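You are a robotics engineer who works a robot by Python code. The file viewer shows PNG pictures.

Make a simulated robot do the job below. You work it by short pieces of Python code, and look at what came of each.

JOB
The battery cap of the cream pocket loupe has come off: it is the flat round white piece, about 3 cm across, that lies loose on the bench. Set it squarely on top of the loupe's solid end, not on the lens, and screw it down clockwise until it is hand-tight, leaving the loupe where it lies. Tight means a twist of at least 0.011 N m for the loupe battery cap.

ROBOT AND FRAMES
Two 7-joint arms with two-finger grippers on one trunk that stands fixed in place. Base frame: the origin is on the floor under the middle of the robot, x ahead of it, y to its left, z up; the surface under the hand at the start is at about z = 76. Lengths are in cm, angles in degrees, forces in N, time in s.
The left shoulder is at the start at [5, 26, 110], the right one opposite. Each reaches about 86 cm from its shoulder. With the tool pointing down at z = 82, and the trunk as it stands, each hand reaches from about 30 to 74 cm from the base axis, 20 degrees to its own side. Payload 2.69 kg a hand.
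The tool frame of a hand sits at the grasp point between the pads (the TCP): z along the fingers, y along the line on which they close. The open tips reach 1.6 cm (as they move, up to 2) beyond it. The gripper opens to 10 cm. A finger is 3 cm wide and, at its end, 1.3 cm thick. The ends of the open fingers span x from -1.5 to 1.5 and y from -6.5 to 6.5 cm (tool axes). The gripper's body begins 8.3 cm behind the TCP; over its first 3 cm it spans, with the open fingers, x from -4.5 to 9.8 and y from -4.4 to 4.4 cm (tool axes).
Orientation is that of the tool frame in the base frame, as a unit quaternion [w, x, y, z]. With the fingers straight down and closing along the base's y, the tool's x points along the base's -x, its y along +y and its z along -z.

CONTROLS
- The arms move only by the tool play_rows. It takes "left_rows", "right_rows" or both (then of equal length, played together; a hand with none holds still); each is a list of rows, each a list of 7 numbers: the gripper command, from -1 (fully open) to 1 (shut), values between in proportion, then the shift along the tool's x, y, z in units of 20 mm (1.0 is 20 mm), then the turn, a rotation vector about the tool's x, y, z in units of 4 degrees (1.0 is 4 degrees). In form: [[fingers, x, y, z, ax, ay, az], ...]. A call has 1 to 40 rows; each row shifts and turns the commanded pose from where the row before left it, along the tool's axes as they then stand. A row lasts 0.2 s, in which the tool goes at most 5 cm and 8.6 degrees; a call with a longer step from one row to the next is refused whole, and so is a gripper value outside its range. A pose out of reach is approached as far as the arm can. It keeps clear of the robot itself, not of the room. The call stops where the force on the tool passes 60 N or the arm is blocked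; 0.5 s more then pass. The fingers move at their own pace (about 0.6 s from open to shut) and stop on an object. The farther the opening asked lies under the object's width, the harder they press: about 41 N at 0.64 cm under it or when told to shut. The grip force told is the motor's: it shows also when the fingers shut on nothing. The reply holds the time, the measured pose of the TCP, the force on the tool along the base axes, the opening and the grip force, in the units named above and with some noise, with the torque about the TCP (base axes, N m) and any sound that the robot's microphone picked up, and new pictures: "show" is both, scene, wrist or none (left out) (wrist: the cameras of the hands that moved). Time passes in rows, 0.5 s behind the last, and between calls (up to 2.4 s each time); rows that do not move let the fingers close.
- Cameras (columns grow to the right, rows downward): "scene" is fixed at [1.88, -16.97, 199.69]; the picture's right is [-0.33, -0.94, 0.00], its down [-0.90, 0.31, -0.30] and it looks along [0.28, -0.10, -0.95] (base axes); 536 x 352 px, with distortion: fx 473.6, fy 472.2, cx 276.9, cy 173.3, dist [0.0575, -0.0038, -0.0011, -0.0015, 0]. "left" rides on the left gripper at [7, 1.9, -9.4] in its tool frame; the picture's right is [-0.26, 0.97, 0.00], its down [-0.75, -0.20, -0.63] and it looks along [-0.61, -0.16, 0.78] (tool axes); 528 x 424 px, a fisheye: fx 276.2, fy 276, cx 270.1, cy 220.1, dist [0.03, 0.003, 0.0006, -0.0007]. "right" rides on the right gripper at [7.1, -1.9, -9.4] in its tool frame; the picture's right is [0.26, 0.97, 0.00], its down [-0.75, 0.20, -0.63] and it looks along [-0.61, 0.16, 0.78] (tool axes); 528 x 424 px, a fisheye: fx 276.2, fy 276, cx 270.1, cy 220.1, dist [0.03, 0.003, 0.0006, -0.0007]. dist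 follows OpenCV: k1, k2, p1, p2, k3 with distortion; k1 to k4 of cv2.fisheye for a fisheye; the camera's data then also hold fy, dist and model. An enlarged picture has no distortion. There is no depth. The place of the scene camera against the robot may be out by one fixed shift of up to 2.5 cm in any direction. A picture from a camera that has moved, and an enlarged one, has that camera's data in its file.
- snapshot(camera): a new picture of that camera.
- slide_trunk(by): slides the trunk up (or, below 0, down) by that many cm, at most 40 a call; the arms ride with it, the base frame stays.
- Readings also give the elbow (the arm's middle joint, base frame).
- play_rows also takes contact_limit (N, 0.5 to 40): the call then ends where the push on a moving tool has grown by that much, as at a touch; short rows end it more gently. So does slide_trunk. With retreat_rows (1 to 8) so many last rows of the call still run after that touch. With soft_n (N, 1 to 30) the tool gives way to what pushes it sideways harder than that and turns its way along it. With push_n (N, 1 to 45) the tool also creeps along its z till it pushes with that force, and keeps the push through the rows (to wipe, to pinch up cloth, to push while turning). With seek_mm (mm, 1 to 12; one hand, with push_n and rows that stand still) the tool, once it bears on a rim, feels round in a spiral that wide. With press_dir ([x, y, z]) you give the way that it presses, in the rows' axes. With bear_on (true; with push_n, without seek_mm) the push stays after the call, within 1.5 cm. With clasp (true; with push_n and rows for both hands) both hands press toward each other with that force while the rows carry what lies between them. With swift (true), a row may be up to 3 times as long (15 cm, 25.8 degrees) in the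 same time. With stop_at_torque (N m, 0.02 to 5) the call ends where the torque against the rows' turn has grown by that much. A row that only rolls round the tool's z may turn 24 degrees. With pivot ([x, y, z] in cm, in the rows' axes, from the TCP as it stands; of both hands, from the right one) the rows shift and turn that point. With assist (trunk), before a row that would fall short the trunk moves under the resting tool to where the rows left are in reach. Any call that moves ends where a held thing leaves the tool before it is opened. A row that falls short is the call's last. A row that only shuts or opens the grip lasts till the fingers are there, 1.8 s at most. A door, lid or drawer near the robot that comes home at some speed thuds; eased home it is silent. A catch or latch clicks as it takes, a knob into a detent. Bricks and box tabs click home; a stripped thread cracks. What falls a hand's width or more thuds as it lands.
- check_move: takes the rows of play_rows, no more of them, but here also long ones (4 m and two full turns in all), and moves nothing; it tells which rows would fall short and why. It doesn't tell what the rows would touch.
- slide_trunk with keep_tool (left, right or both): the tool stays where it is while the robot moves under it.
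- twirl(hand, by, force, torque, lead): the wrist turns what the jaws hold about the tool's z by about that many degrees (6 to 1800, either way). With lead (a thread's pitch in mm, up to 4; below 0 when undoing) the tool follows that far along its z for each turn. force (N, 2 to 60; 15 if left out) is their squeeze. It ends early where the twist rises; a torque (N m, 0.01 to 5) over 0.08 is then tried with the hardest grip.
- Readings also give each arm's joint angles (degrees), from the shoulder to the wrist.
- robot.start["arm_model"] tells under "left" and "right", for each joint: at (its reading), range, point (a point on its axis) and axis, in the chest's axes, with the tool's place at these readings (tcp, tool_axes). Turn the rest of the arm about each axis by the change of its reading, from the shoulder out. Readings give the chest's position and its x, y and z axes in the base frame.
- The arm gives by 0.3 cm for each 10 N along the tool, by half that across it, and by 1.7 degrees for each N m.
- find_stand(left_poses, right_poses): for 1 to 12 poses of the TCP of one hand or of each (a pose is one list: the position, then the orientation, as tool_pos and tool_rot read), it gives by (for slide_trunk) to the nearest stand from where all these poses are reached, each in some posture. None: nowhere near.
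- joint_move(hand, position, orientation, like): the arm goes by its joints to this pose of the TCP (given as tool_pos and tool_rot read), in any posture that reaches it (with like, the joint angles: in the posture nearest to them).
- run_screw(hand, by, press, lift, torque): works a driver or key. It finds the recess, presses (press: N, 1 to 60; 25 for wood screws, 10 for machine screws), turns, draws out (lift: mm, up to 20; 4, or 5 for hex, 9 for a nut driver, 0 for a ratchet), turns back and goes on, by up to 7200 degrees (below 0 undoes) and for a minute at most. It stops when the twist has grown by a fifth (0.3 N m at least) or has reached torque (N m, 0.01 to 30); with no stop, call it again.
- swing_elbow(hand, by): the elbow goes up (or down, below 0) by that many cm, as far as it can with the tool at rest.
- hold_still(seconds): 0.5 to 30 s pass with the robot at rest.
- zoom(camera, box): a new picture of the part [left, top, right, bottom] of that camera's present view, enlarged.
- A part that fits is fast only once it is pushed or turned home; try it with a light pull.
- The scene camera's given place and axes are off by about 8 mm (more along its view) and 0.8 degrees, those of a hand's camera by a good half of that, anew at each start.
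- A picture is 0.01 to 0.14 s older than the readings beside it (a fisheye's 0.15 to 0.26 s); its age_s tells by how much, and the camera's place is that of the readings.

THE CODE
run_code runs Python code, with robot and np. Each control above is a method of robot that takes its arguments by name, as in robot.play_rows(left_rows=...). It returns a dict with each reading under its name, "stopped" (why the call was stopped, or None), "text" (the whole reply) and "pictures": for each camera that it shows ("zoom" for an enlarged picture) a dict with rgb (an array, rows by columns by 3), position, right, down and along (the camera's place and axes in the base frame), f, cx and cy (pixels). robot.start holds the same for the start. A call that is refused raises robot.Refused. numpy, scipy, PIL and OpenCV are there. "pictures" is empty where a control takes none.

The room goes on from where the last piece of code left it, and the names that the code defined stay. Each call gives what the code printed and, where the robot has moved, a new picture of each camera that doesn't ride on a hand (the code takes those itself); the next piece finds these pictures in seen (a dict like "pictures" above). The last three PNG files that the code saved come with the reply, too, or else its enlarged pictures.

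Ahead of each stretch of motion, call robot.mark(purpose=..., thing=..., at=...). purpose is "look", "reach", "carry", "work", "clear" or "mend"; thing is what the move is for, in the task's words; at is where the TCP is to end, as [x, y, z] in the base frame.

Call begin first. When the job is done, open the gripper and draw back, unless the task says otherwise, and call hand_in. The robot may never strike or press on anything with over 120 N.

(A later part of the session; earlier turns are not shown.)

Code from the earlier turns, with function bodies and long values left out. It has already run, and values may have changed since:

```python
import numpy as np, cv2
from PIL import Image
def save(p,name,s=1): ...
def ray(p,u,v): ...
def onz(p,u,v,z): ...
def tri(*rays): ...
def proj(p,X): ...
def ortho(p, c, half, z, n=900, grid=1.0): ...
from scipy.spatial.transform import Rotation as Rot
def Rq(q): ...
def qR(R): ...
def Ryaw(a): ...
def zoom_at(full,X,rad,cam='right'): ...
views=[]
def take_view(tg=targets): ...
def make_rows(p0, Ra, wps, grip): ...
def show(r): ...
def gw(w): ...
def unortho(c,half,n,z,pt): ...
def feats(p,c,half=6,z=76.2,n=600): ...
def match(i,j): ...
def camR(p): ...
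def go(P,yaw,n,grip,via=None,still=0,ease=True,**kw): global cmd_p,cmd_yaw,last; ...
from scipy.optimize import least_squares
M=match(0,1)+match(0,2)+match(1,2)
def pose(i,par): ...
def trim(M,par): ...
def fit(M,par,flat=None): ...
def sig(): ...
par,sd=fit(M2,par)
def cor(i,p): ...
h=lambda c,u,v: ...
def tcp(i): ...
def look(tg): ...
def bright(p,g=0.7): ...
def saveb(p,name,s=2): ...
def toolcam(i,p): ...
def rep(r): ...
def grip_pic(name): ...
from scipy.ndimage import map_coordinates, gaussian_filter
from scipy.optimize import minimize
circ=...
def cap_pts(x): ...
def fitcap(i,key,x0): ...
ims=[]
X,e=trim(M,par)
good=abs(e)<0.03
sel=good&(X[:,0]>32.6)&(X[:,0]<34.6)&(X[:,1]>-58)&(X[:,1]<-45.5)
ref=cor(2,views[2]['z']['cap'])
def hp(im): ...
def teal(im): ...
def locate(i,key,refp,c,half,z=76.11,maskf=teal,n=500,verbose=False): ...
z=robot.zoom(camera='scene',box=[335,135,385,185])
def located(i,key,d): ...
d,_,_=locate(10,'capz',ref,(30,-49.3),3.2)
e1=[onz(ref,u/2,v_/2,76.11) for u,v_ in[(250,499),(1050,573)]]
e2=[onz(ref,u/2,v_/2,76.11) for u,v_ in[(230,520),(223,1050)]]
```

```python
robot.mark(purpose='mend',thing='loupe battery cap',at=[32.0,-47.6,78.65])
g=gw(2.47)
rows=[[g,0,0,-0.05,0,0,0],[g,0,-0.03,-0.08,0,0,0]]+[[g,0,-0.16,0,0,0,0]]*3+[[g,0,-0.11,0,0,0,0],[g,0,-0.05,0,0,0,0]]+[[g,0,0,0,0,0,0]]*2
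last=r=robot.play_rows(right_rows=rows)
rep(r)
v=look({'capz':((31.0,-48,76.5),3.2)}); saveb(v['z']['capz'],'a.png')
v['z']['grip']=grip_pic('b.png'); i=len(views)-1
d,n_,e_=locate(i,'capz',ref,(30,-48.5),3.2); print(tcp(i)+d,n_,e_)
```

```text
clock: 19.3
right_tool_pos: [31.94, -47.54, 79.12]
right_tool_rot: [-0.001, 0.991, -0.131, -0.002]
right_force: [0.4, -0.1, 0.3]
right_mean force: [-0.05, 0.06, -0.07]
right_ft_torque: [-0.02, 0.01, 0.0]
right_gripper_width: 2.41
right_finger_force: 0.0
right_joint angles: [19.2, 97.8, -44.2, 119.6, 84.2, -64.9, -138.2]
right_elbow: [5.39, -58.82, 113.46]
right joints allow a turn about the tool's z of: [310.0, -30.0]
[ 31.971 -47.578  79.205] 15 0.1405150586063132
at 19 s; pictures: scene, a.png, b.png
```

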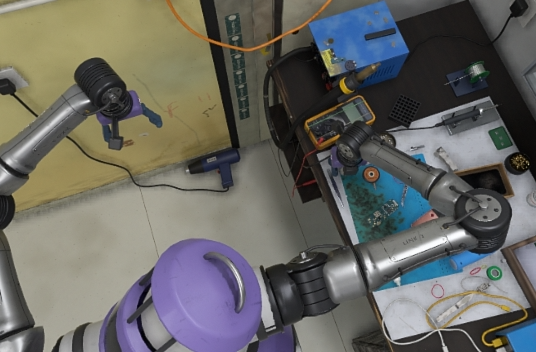

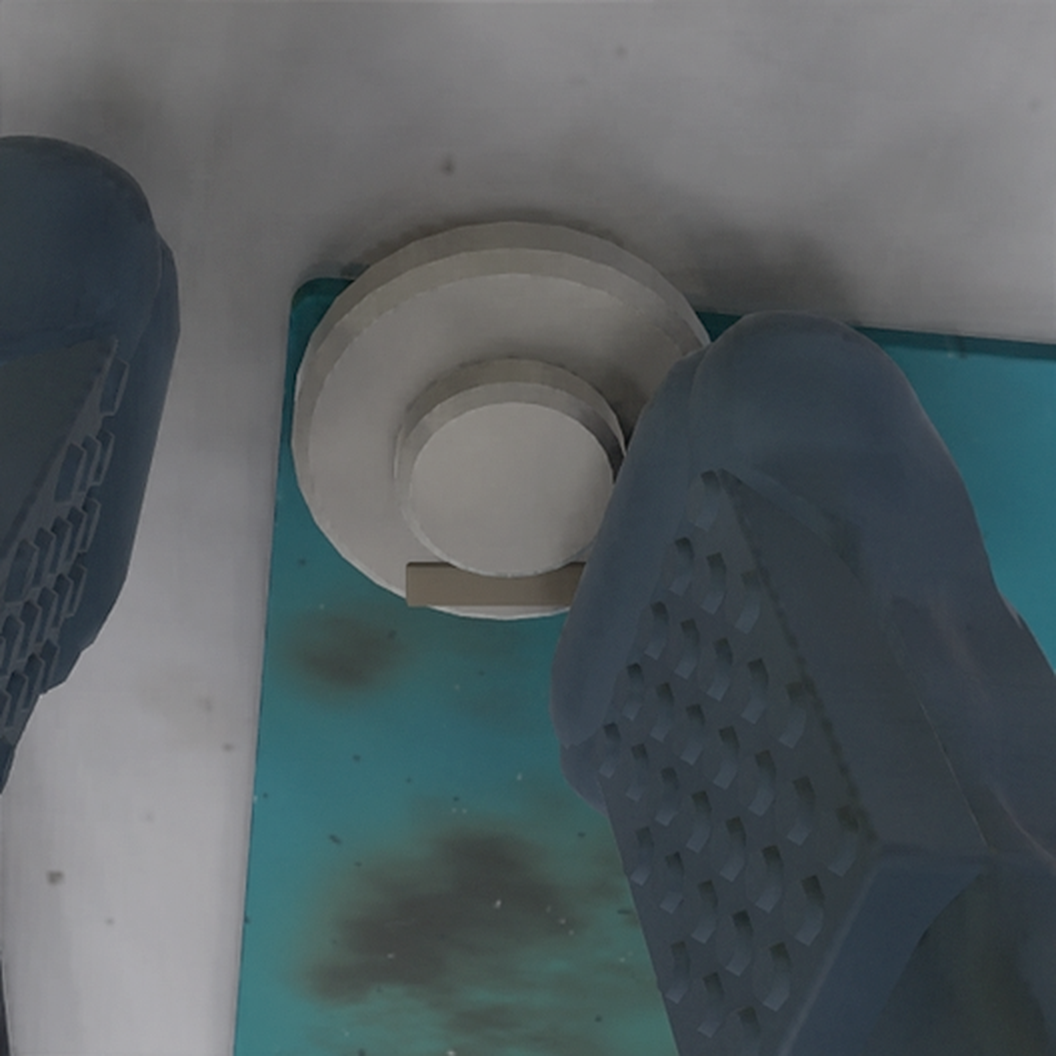

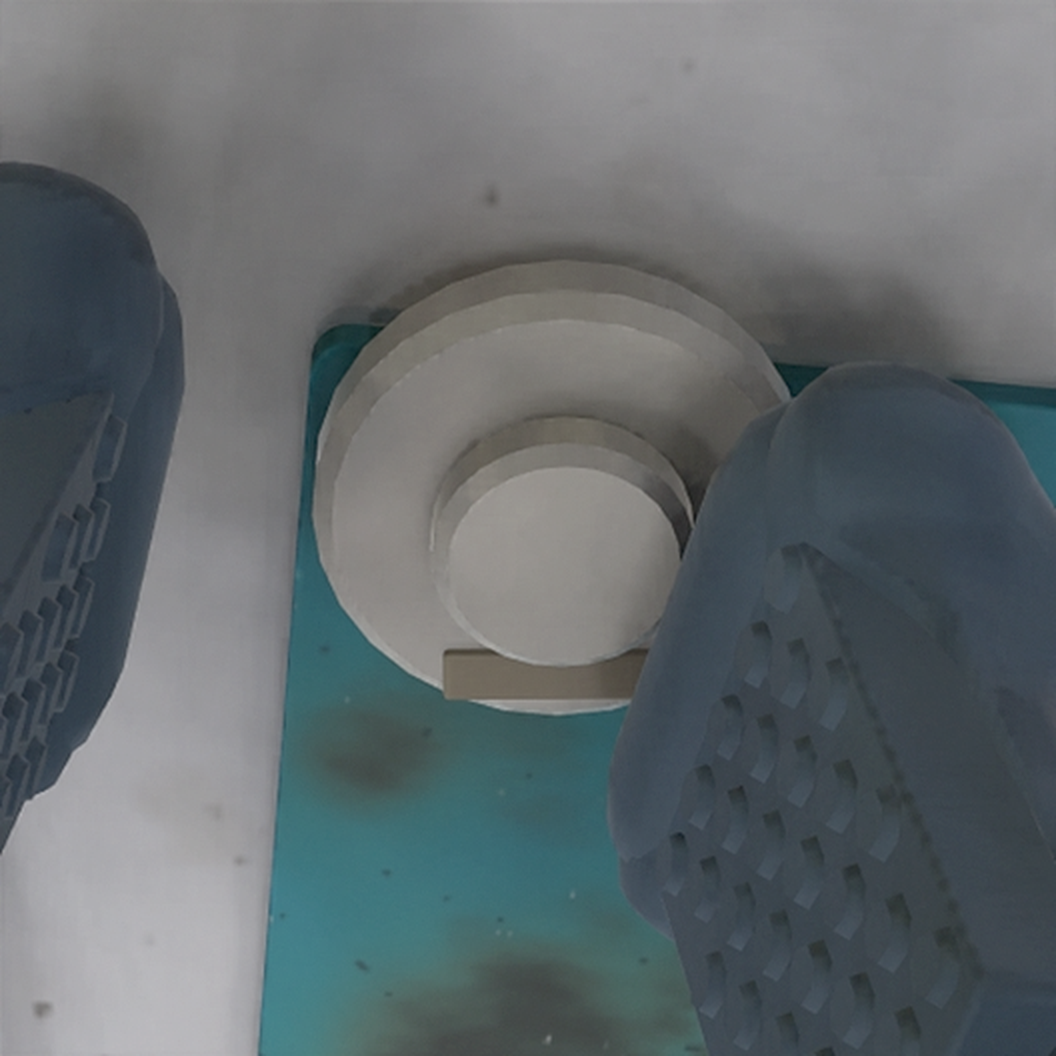

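```python
capw=onz(located(i,'grip',d),565/2-0.25,565/2-0.25,76.95); print(capw)
dv=np.array([31.925,-47.70,76.95])-capw; dt=Ryaw(165).T@dv; print(dt)
rows=[[g,dt[0]/2*f,dt[1]/2*f,0,0,0,0] for f in (0.25,0.35,0.28,0.12)]+[[g,0,0,0,0,0,0]]*2
assert -1<dt[1]<0 and abs(dt[0])<0.2
last=r=robot.play_rows(right_rows=rows)
rep(r)
v=look({'capz':((31.0,-48,76.5),3.2)}); saveb(v['z']['capz'],'a.png')
v['z']['grip']=grip_pic('b.png'); i=len(views)-1
d,n_,e_=locate(i,'capz',ref,(30,-48.5),3.2); print(tcp(i)+d,n_,e_)
```

```text
[ 31.744 -48.34   76.95 ]
[ 0.01  -0.665  0.   ]
clock: 20.6
right_tool_pos: [32.18, -46.93, 79.05]
right_tool_rot: [-0.002, 0.991, -0.131, -0.001]
right_force: [-0.3, -0.3, -0.5]
right_mean force: [-0.03, -0.08, 0.13]
right_ft_torque: [-0.01, -0.02, -0.01]
right_gripper_width: 2.41
right_finger_force: 0.1
right_joint angles: [19.3, 96.6, -43.6, 120.0, 83.4, -65.9, -137.1]
right_elbow: [5.67, -58.77, 112.95]
right joints allow a turn about the tool's z of: [310.0, -30.0]
[ 32.217 -46.994  79.13 ] 9 0.121841864455838
at 21 s; pictures: scene, a.png, b.png
```

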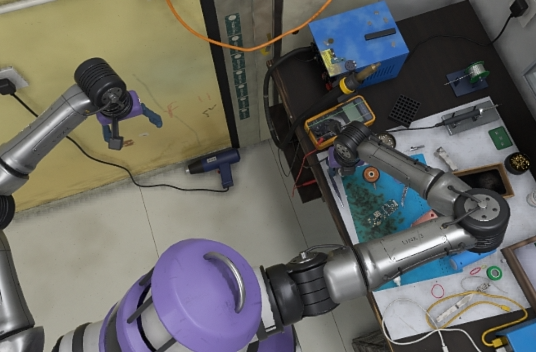

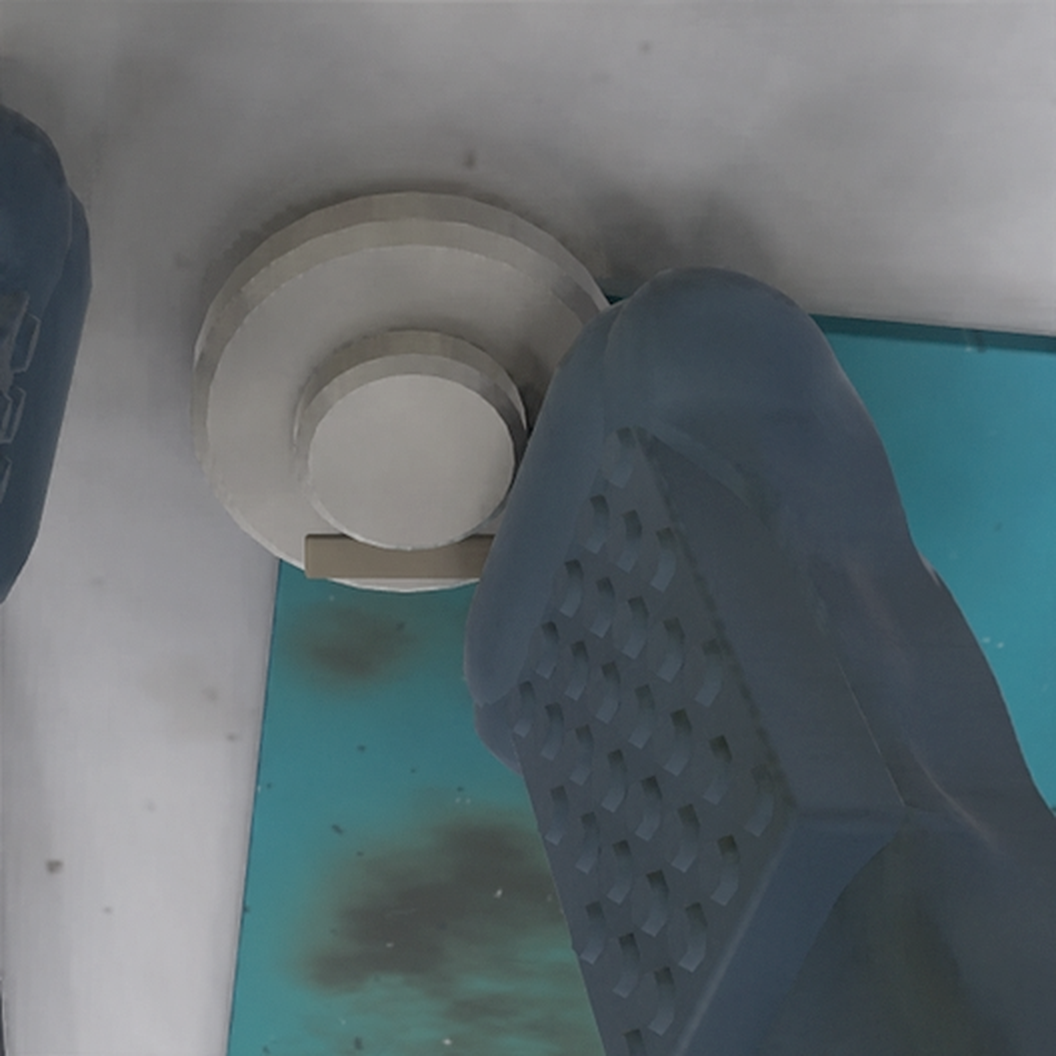

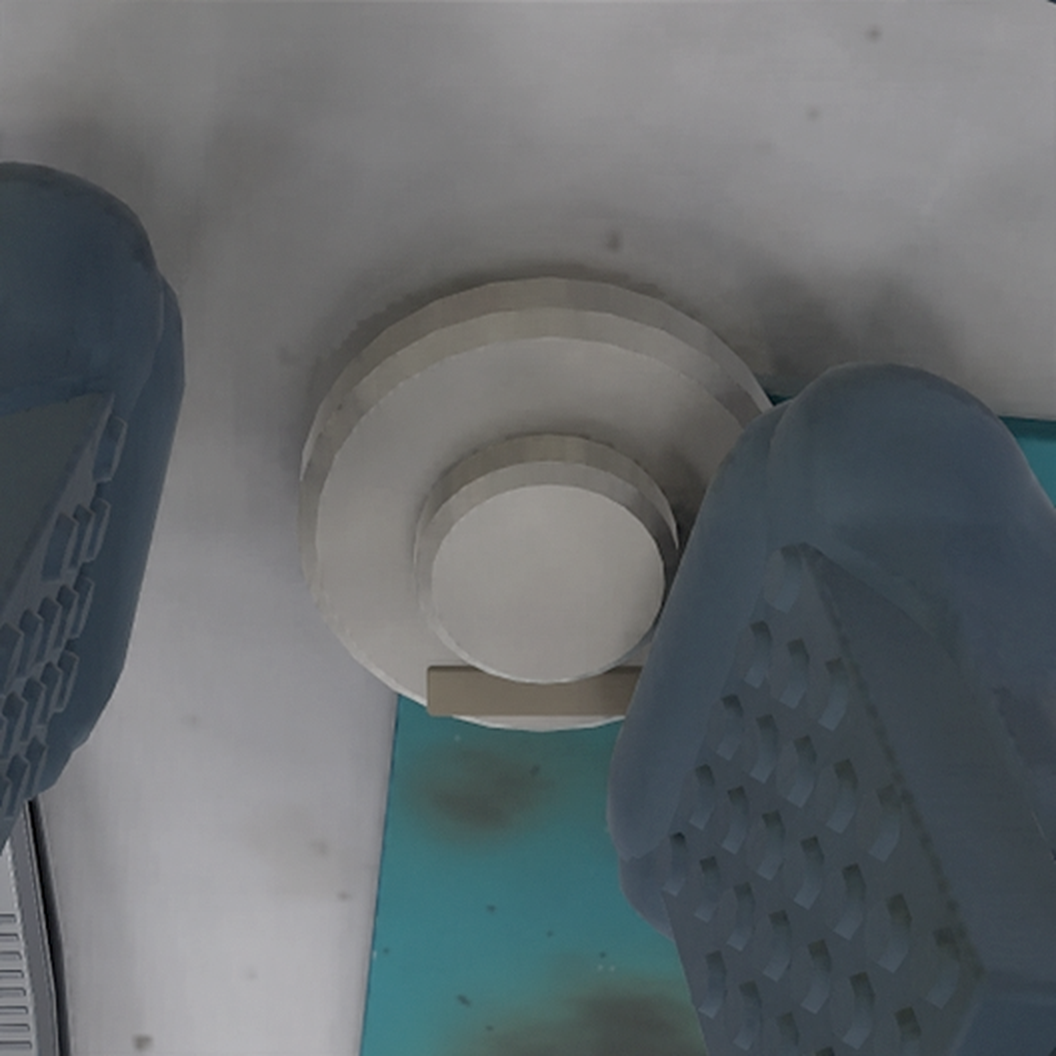

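```python
capw=onz(located(i,'grip',d),548/2-0.25,583/2-0.25,76.95); print(capw)
corner=np.array([32.51,-47.11]);n1=np.array([0.9945,-0.105]);n2=np.array([0.105,0.9945])
print((capw[:2]-corner)@n1,(capw[:2]-corner)@n2)
def Ryp(a,p): return Ryaw(a)@Rot.from_euler('y',-p,degrees=True).as_matrix()
Rg=Ryp(37,14); Pg=np.array([capw[0],capw[1],76.58])-Rg@[0.55,0,1.77]; print(Pg)
for w in (3.0,2.45):
  for sy in(-1,1):
    for sx in (0.85,-0.85):
        b=Pg+Rg@[sx,sy*(w/2+0.685),1.77]; print(w,sy,sx,round((b[:2]-corner)@n1,2),round((b[:2]-corner)@n2,2),round(b[2]-75.86,2))
p0=tcp(i)+d; Ra=Ryaw(165); P1=Pg+[0,0,0.85]
wps=[(p0+[0,-0.2,0.4],Ra)]
n=19
for s in np.linspace(0,1,n+1)[1:]:
    t=0.55*s+0.45*(3*s*s-2*s**3)
    q=wps[0][0]+(P1-wps[0][0])*t+np.array([0,0,0.45*np.sin(np.pi*t)])
    wps.append((q,Ryp(165-128*t,14*t)))
rows=make_rows(p0,Ra,wps,[gw(2.47)]+[gw(3.0)]*n)+[[gw(3.0),0,0,0,0,0,0]]*2
print(min((q+R@[sx,sy*2.2,1.77])[2]-0.65 for q,R in wps for sx in(-.85,.85) for sy in(-1,1)))
ck=robot.check_move(right_rows=rows)['text']; print(ck)
if ck.startswith('every'):
    robot.mark(purpose='reach',thing='loupe battery cap',at=[float(x) for x in Pg])
    last=r=robot.play_rows(right_rows=rows); rep(r)
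    v=look({'capz':((31.0,-48,76.5),4.2)}); saveb(v['z']['capz'],'a.png')
    v['z']['grip']=grip_pic('b.png'); i=len(views)-1
    d,n_,e_=locate(i,'capz',ref,(30,-49),3.2); print(tcp(i)+d,n_,e_,P1)
```

```text
[ 31.9   -47.659  76.95 ]
-0.5486188410275313 -0.6103397486392732
[ 31.985 -47.596  78.43 ]
3.0 -1 0.85 0.73 -2.41 0.65
3.0 -1 -0.85 1.94 -1.28 1.06
3.0 1 0.85 -2.25 0.79 0.65
3.0 1 -0.85 -1.05 1.91 1.06
2.45 -1 0.85 0.54 -2.21 0.65
2.45 -1 -0.85 1.75 -1.08 1.06
2.45 1 0.85 -2.06 0.59 0.65
2.45 1 -0.85 -0.86 1.71 1.06
76.70742343132008
every row is in reach
clock: 25.1
right_tool_pos: [31.94, -47.58, 79.21]
right_tool_rot: [0.115, -0.314, 0.942, 0.037]
right_force: [0.3, -0.7, -0.5]
right_mean force: [-0.29, -0.1, 0.18]
right_ft_torque: [-0.01, 0.01, 0.01]
right_gripper_width: 3.06
right_finger_force: 0.2
right_joint angles: [18.3, 107.6, -52.8, 121.5, 93.3, -39.6, -19.2]
right_elbow: [3.59, -57.7, 118.52]
right joints allow a turn about the tool's z of: [190.0, -150.0]
[ 31.808 -47.622  79.283] 37 0.11045627785502572 [ 31.985 -47.596  79.28 ]
at 25 s; pictures: scene, a.png, b.png
```

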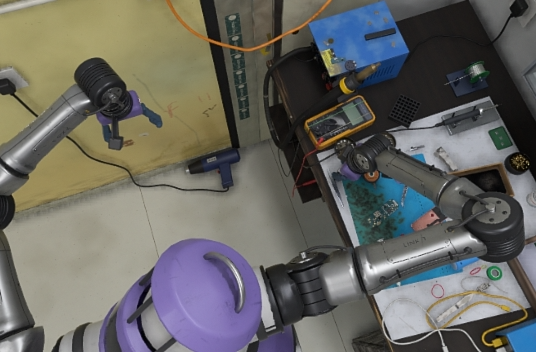

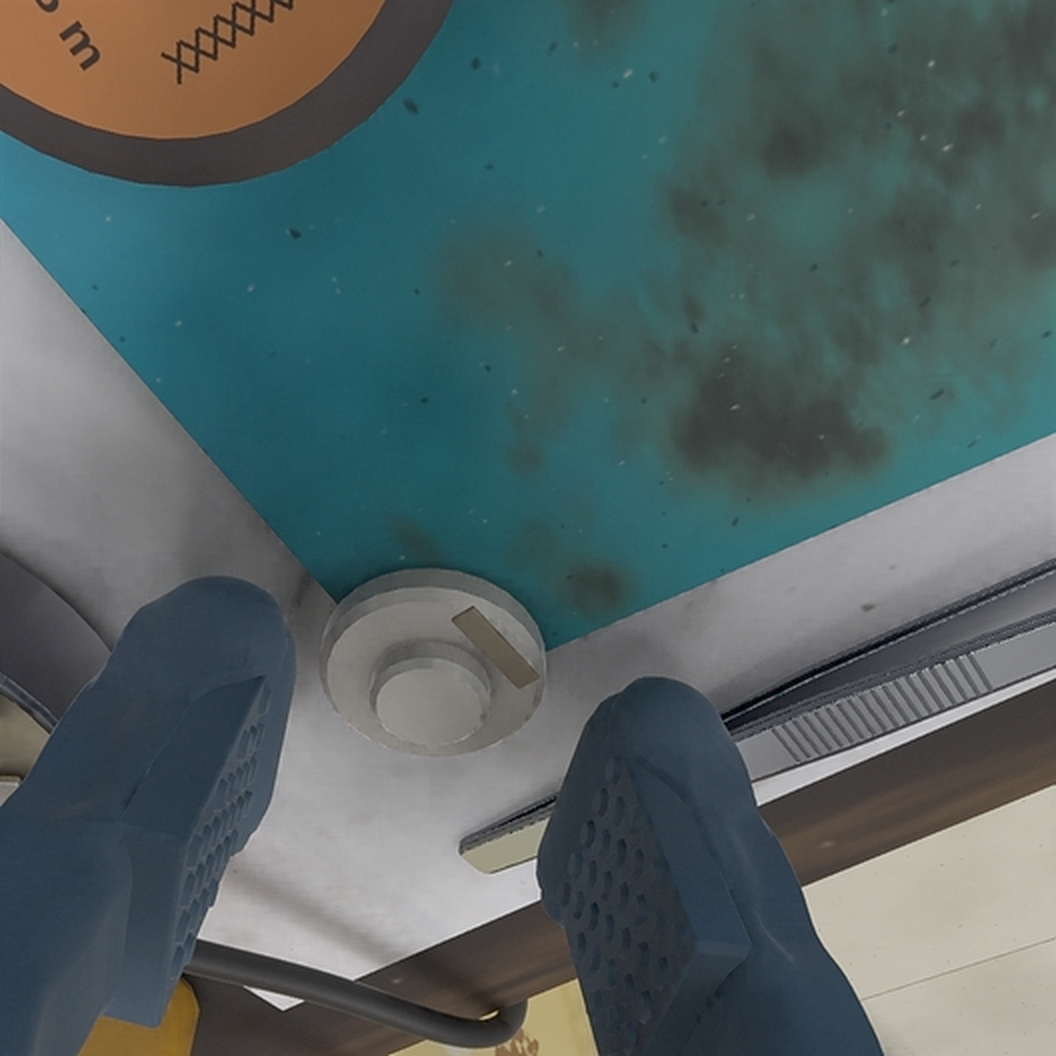

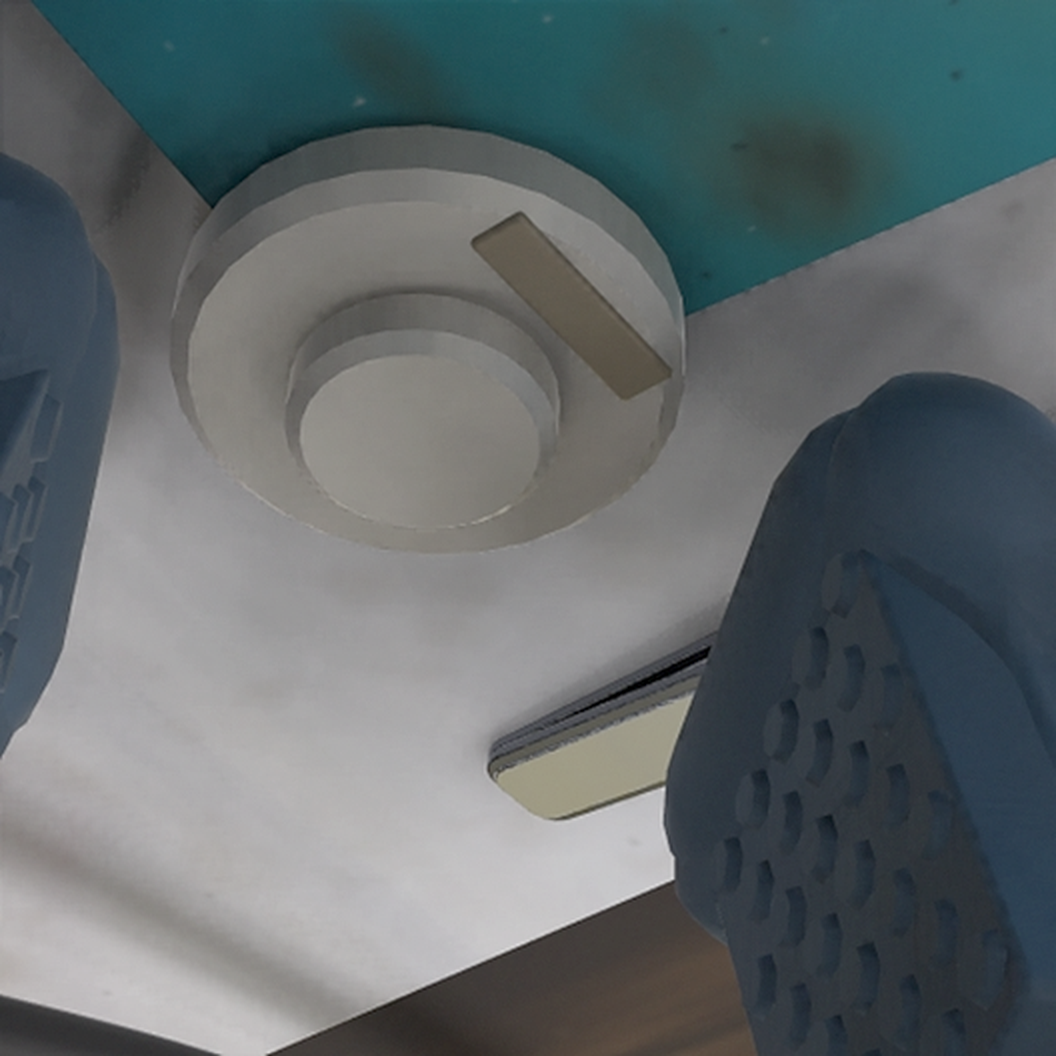

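```python
print(onz(located(i,'grip',d),420/2-0.25,440/2-0.25,76.95))
p0=tcp(i)+d; g=gw(3.0)
wps=[(Pg+[0,0,z],Rg) for z in (0.72,0.5,0.3,0.17,0.09,0.04,0.04,0.04)]
last=r=robot.play_rows(right_rows=make_rows(p0,Rg,wps,g),contact_limit=3.0); rep(r)
def where(c=(30,-49)):
    global v,i,d
    v=look({'capz':((31.0,-48,76.5),4.2)})
    v['z']['grip']=grip_pic('b.png'); i=len(views)-1
    d,n_,e_=locate(i,'capz',ref,c,3.2); print('tcp',tcp(i)+d,n_,e_); return tcp(i)+d
BOX=[225,125,325,225]
p0=where(); print(Pg, Rg.T@(Pg-p0))
```

```text
[ 31.928 -47.626  76.95 ]
clock: 26.9
right_tool_pos: [32.1, -47.51, 78.35]
right_tool_rot: [0.115, -0.314, 0.942, 0.037]
right_force: [-0.1, 0.0, 1.5]
right_mean force: [0.38, -0.36, 0.88]
right_ft_torque: [0.05, 0.0, 0.01]
right_gripper_width: 3.06
right_finger_force: 0.1
right_joint angles: [17.7, 106.3, -52.9, 120.7, 92.0, -39.5, -18.7]
right_elbow: [3.78, -58.12, 117.83]
right joints allow a turn about the tool's z of: [190.0, -150.0]
tcp [ 31.999 -47.626  78.486] 37 0.18182985161642004
[ 31.985 -47.596  78.43 ] [0.007 0.033 0.056]
at 27 s; pictures: scene, b.png
```

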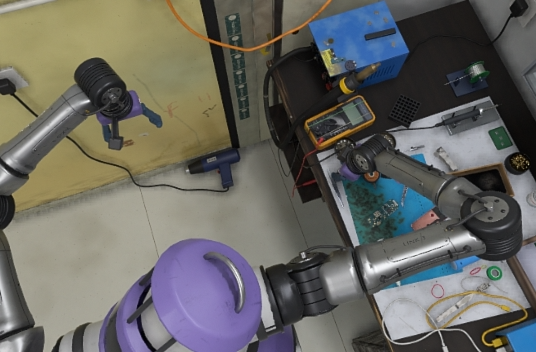

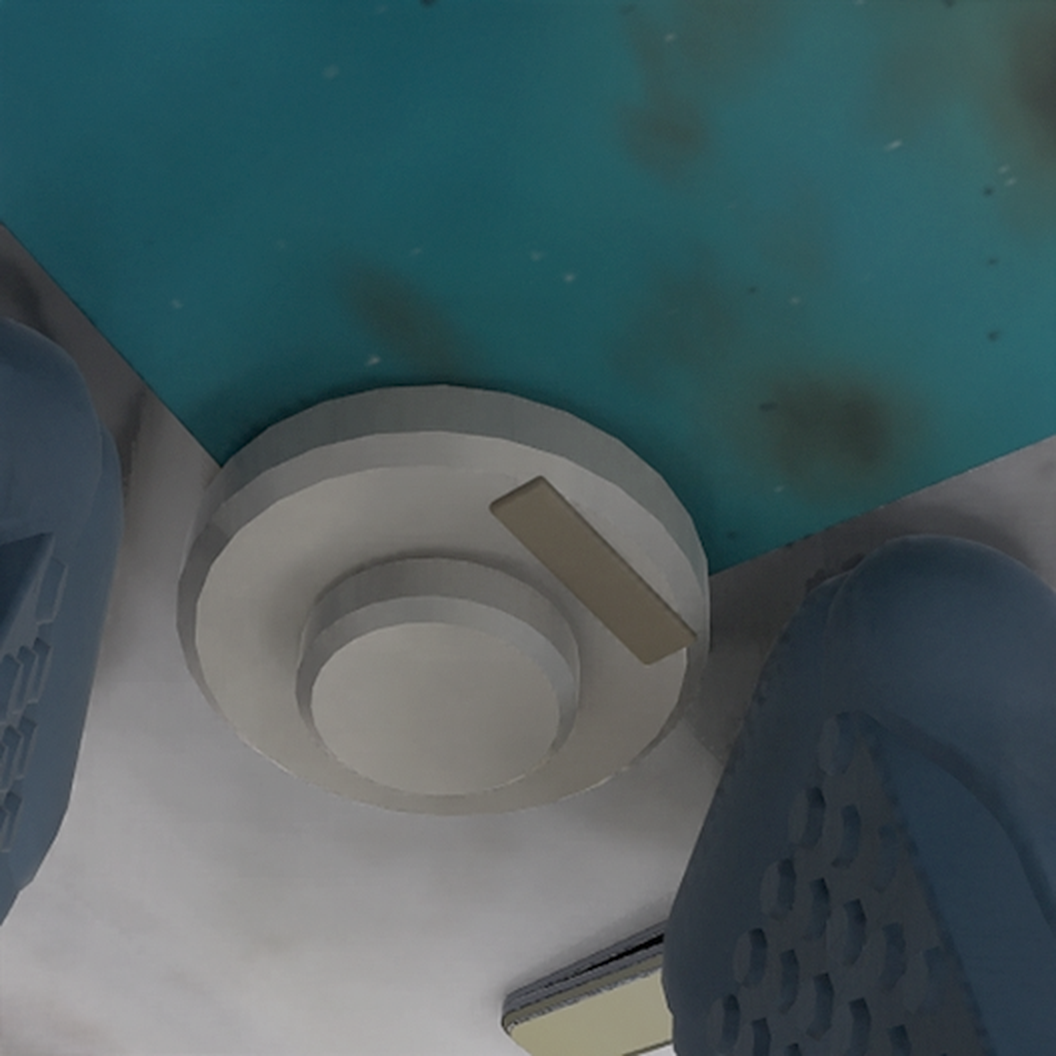

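```python
cw=onz(located(i,'grip',d),436/2-0.25,707/2-0.25,76.95); ct=Rg.T@(np.array([cw[0],cw[1],76.475])-p0); print(cw,ct)
g=gw(2.28)
rows=[[gw(2.62),0,ct[1]/2,0.02,0,0,0],[gw(2.62),0,0,0.01,0,0,0]]+[[g,0,0,0,0,0,0]]*4
last=r=robot.play_rows(right_rows=rows); rep(r)
p0=where()
```

```text
[ 31.922 -47.614  76.95 ] [0.539 0.056 1.938]
clock: 28.7
right_tool_pos: [32.06, -47.52, 78.29]
right_tool_rot: [0.115, -0.313, 0.942, 0.038]
right_force: [0.6, -0.6, 3.2]
right_mean force: [0.12, -0.13, 2.64]
right_ft_torque: [-0.01, 0.04, 0.03]
right_gripper_width: 2.48
right_finger_force: 4.5
right_joint angles: [17.7, 106.1, -52.7, 120.7, 91.7, -39.7, -18.5]
right_elbow: [3.85, -58.0, 117.63]
right joints allow a turn about the tool's z of: [190.0, -150.0]
tcp [ 32.018 -47.541  78.469] 36 0.11956958963367868
at 29 s; pictures: scene, b.png
```

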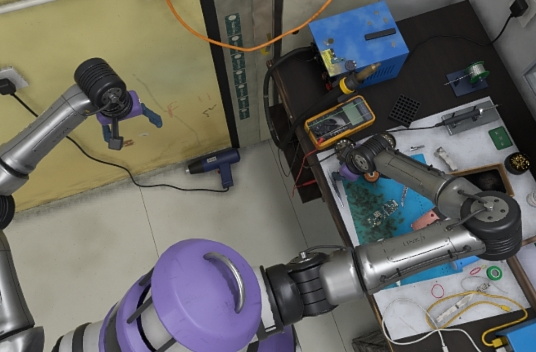

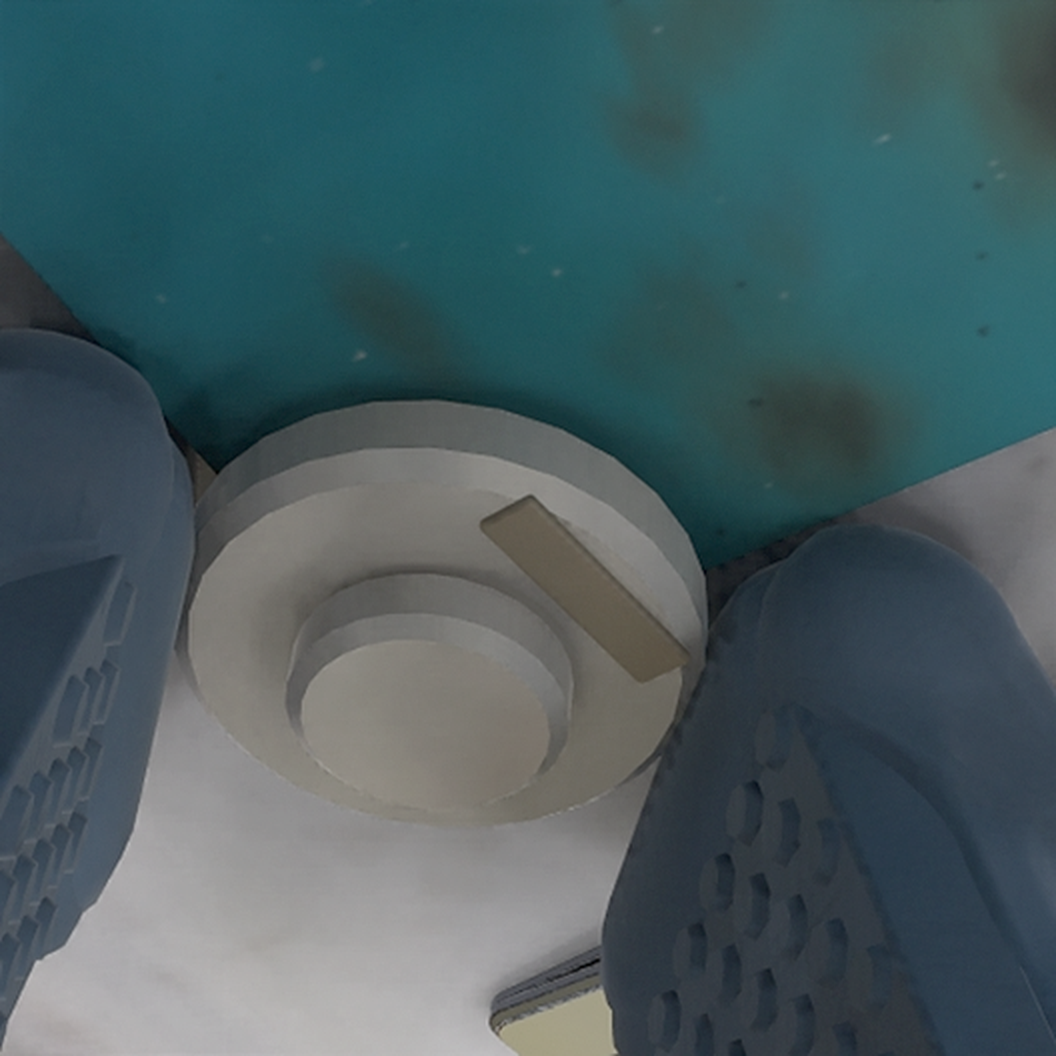

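```python
robot.mark(purpose='carry',thing='loupe battery cap',at=[30.3,-61.5,79.3])
wps=[(p0+[0,0,z],Rg) for z in (0.1,0.3,0.5,0.6,0.6,0.6)]
last=r=robot.play_rows(right_rows=make_rows(p0,Rg,wps,g)); rep(r)
p0=where()
```

```text
clock: 30.0
right_tool_pos: [31.99, -47.42, 78.82]
right_tool_rot: [0.114, -0.314, 0.942, 0.038]
right_force: [0.6, 0.0, -0.6]
right_mean force: [-0.13, -0.18, -0.26]
right_ft_torque: [0.01, 0.01, 0.0]
right_gripper_width: 2.48
right_finger_force: 5.4
right_joint angles: [18.1, 106.8, -52.5, 121.1, 92.6, -40.0, -18.8]
right_elbow: [3.64, -57.85, 118.25]
right joints allow a turn about the tool's z of: [190.0, -150.0]
tcp [ 31.955 -47.509  78.956] 37 0.12300804883209138
at 30 s; pictures: scene, b.png
```

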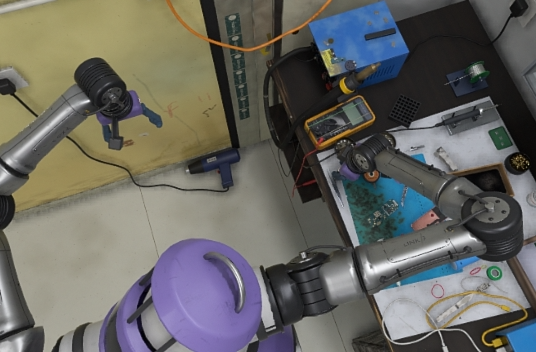

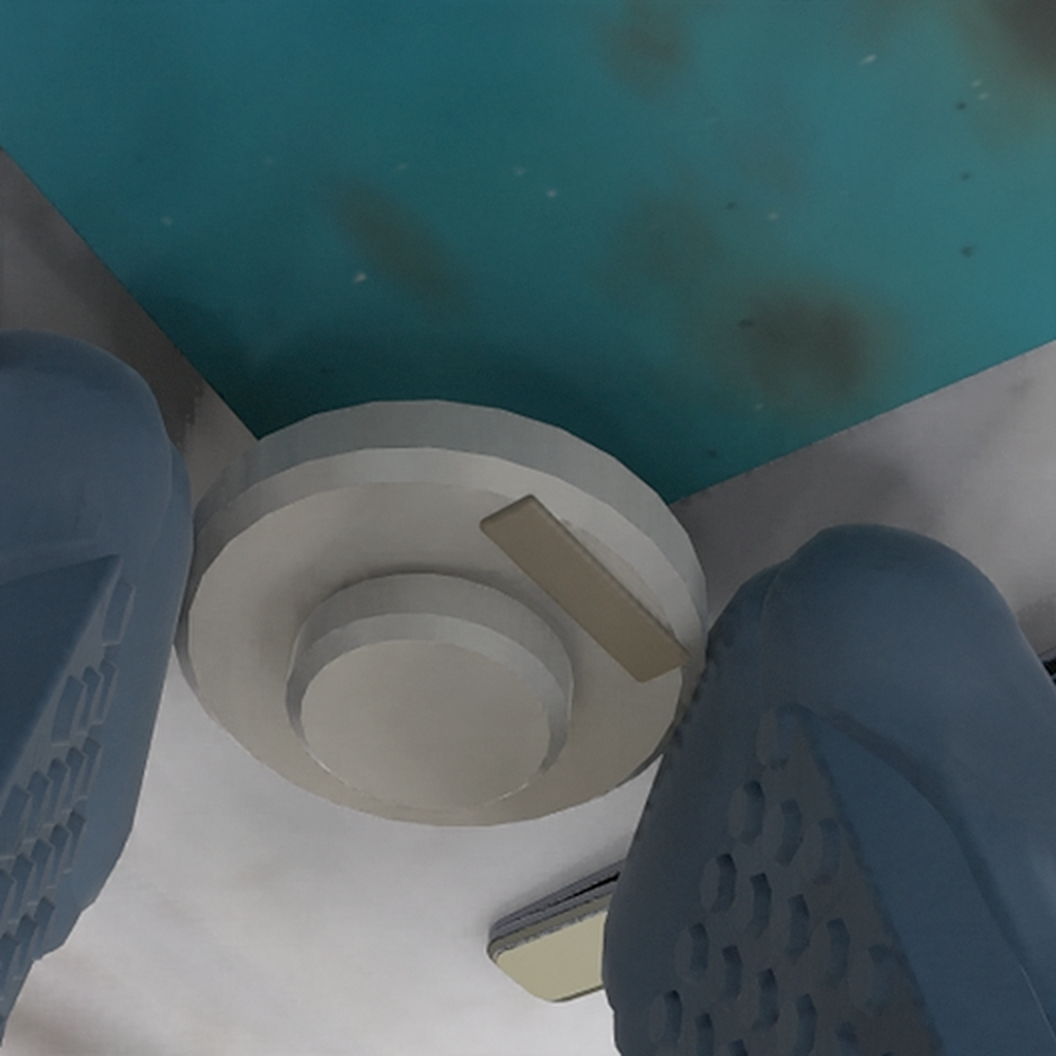

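```python
dd,_,_=locate(i-1,'capz',ref,(30,-49),3.2)
cw=onz(located(i-1,'grip',dd),426/2-0.25,724/2-0.25,77.0); ct=Rg.T@(np.array([cw[0],cw[1],76.525])-tcp(i-1)-dd); print(cw,ct)
xa,_=fitcap(i-2,'grip',[0.56,0.056,1.9,0,12]); xb,im=fitcap(i,'grip',[ct[0]+0.03,ct[1],ct[2]-0.04,0,12]); print(xa,xb)
seat=np.array([30.20,-61.51]); ZL=76.81
Rs=Ryp(16,14); Ps=np.array([*seat,ZL+0.365])-Rs@ct; print(Ps)
P1=Ps+[0,0,1.15]; wps=[];n=14
for s in np.linspace(0,1,n+1)[1:]:
    u=max(0,(s-0.07)/0.93); t=3*u*u-2*u**3
    q=p0+(P1-p0)*t; q[2]=p0[2]+(P1[2]-p0[2])*min(1,s*3.5)+1.0*np.sin(np.pi*s)
    wps.append((q,Ryp(37-21*t,14)))
rows=make_rows(p0,Rg,wps,g)+[[g,0,0,0,0,0,0]]*2
ck=robot.check_move(right_rows=rows)['text']; print(ck)
refL=cor(1,views[1]['z']['loupe']); refL2=cor(2,views[2]['z']['loupe'])
if ck.startswith('every'):
    robot.mark(purpose='carry',thing='loupe battery cap',at=[float(x) for x in Ps])
    last=r=robot.play_rows(right_rows=rows); rep(r)
    v=look({'lz':((28.5,-61.5,76.5),5.0)}); saveb(v['z']['lz'],'a.png')
    v['z']['grip']=grip_pic('b.png'); i=len(views)-1
    print(tcp(i),P1)
```

```text
[ 31.961 -47.547  77.   ] [0.518 0.029 1.874]
[ 0.558  0.048  1.853 -0.355 13.046] [ 0.728  0.025  1.327 -0.691  3.613]
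[ 30.255 -61.525  79.119]
every row is in reach
clock: 32.2
right_tool_pos: [31.1, -54.59, 81.26]
right_tool_rot: [0.118, -0.229, 0.966, 0.026]
right_force: [-0.2, -0.3, -0.2]
right_ft_torque: [0.02, 0.01, -0.01]
right_gripper_width: 2.51
right_finger_force: 0.2
right_joint angles: [22.3, 113.1, -58.3, 114.2, 106.4, -38.5, -26.9]
right_elbow: [1.87, -57.02, 120.98]
right joints allow a turn about the tool's z of: [240.0, -140.0]
stopped in row 8 (right hand): the held thing left the tool; the commanded pose is now the measured one
[ 31.277 -54.385  81.268] [ 30.255 -61.525  80.269]
at 32 s; pictures: scene, a.png, b.png
```

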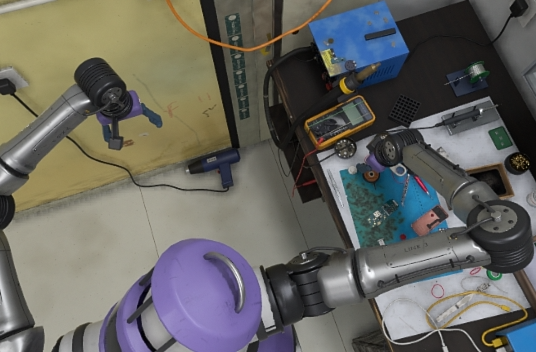

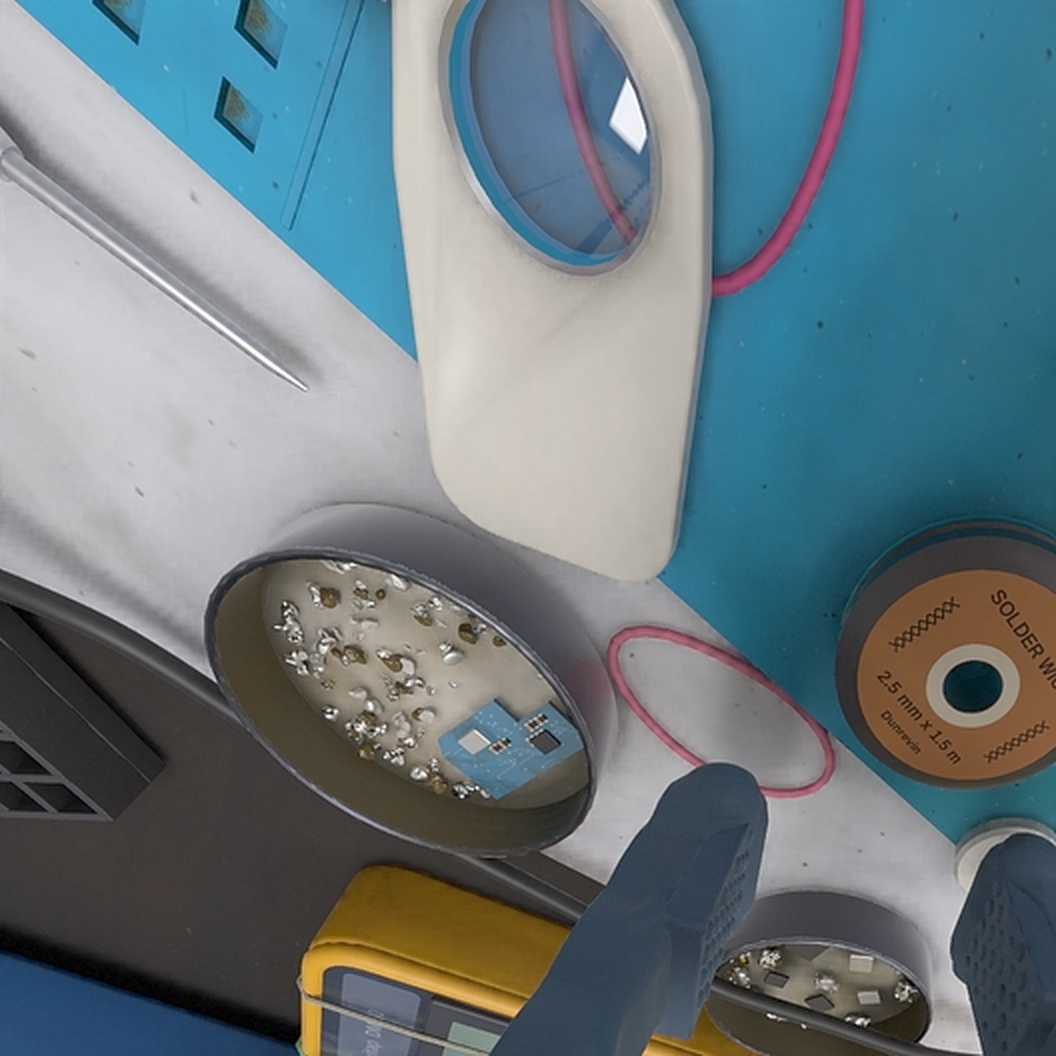

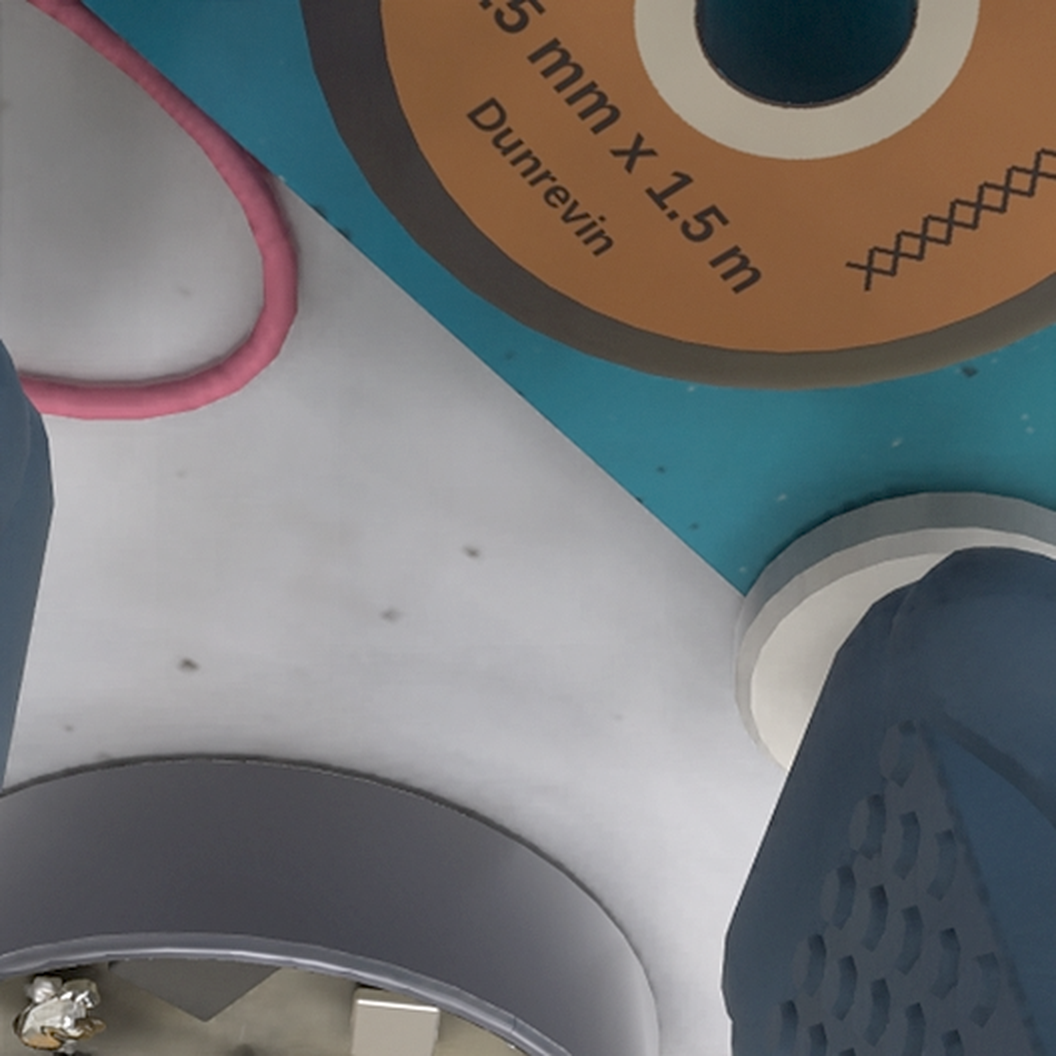

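```python
print(g, (1-g)*5, [rw[0] for rw in rows][:3], r.keys())
v['z']['capz']=zoom_at(v['full'],(30.5,-51,76.3),4.2); saveb(v['z']['capz'],'a.png')
z=robot.zoom(camera='scene',box=[335,150,385,190]); saveb(z['pictures']['zoom'],'b.png')
d,n_,e_=locate(i,'capz',ref,(29,-50),3.2); print('tcp',tcp(i)+d,n_,e_)
Image.fromarray(ortho(located(i,'capz',d),(31.5,-50),3,76.475,901,grid=0.5)).save('c.png')
```

```text
0.544 2.28 [0.544, 0.544, 0.544] dict_keys(['stopped', 'text', 'clock', 'left_tool_pos', 'left_tool_rot', 'left_force', 'left_ft_torque', 'left_gripper_width', 'left_finger_force', 'left_joint angles', 'left_elbow', 'right_tool_pos', 'right_tool_rot', 'right_force', 'right_ft_torque', 'right_gripper_width', 'right_finger_force', 'right_joint angles', 'right_elbow', "right joints allow a turn about the tool's z of", 'trunk travel left (down, up)', 'chest position', 'chest axes', 'stopped in row 8 (right hand)', 'pictures'])
tcp [ 31.122 -54.618  81.336] 47 0.1962814933347117
at 32 s; pictures: a.png, b.png, c.png
```

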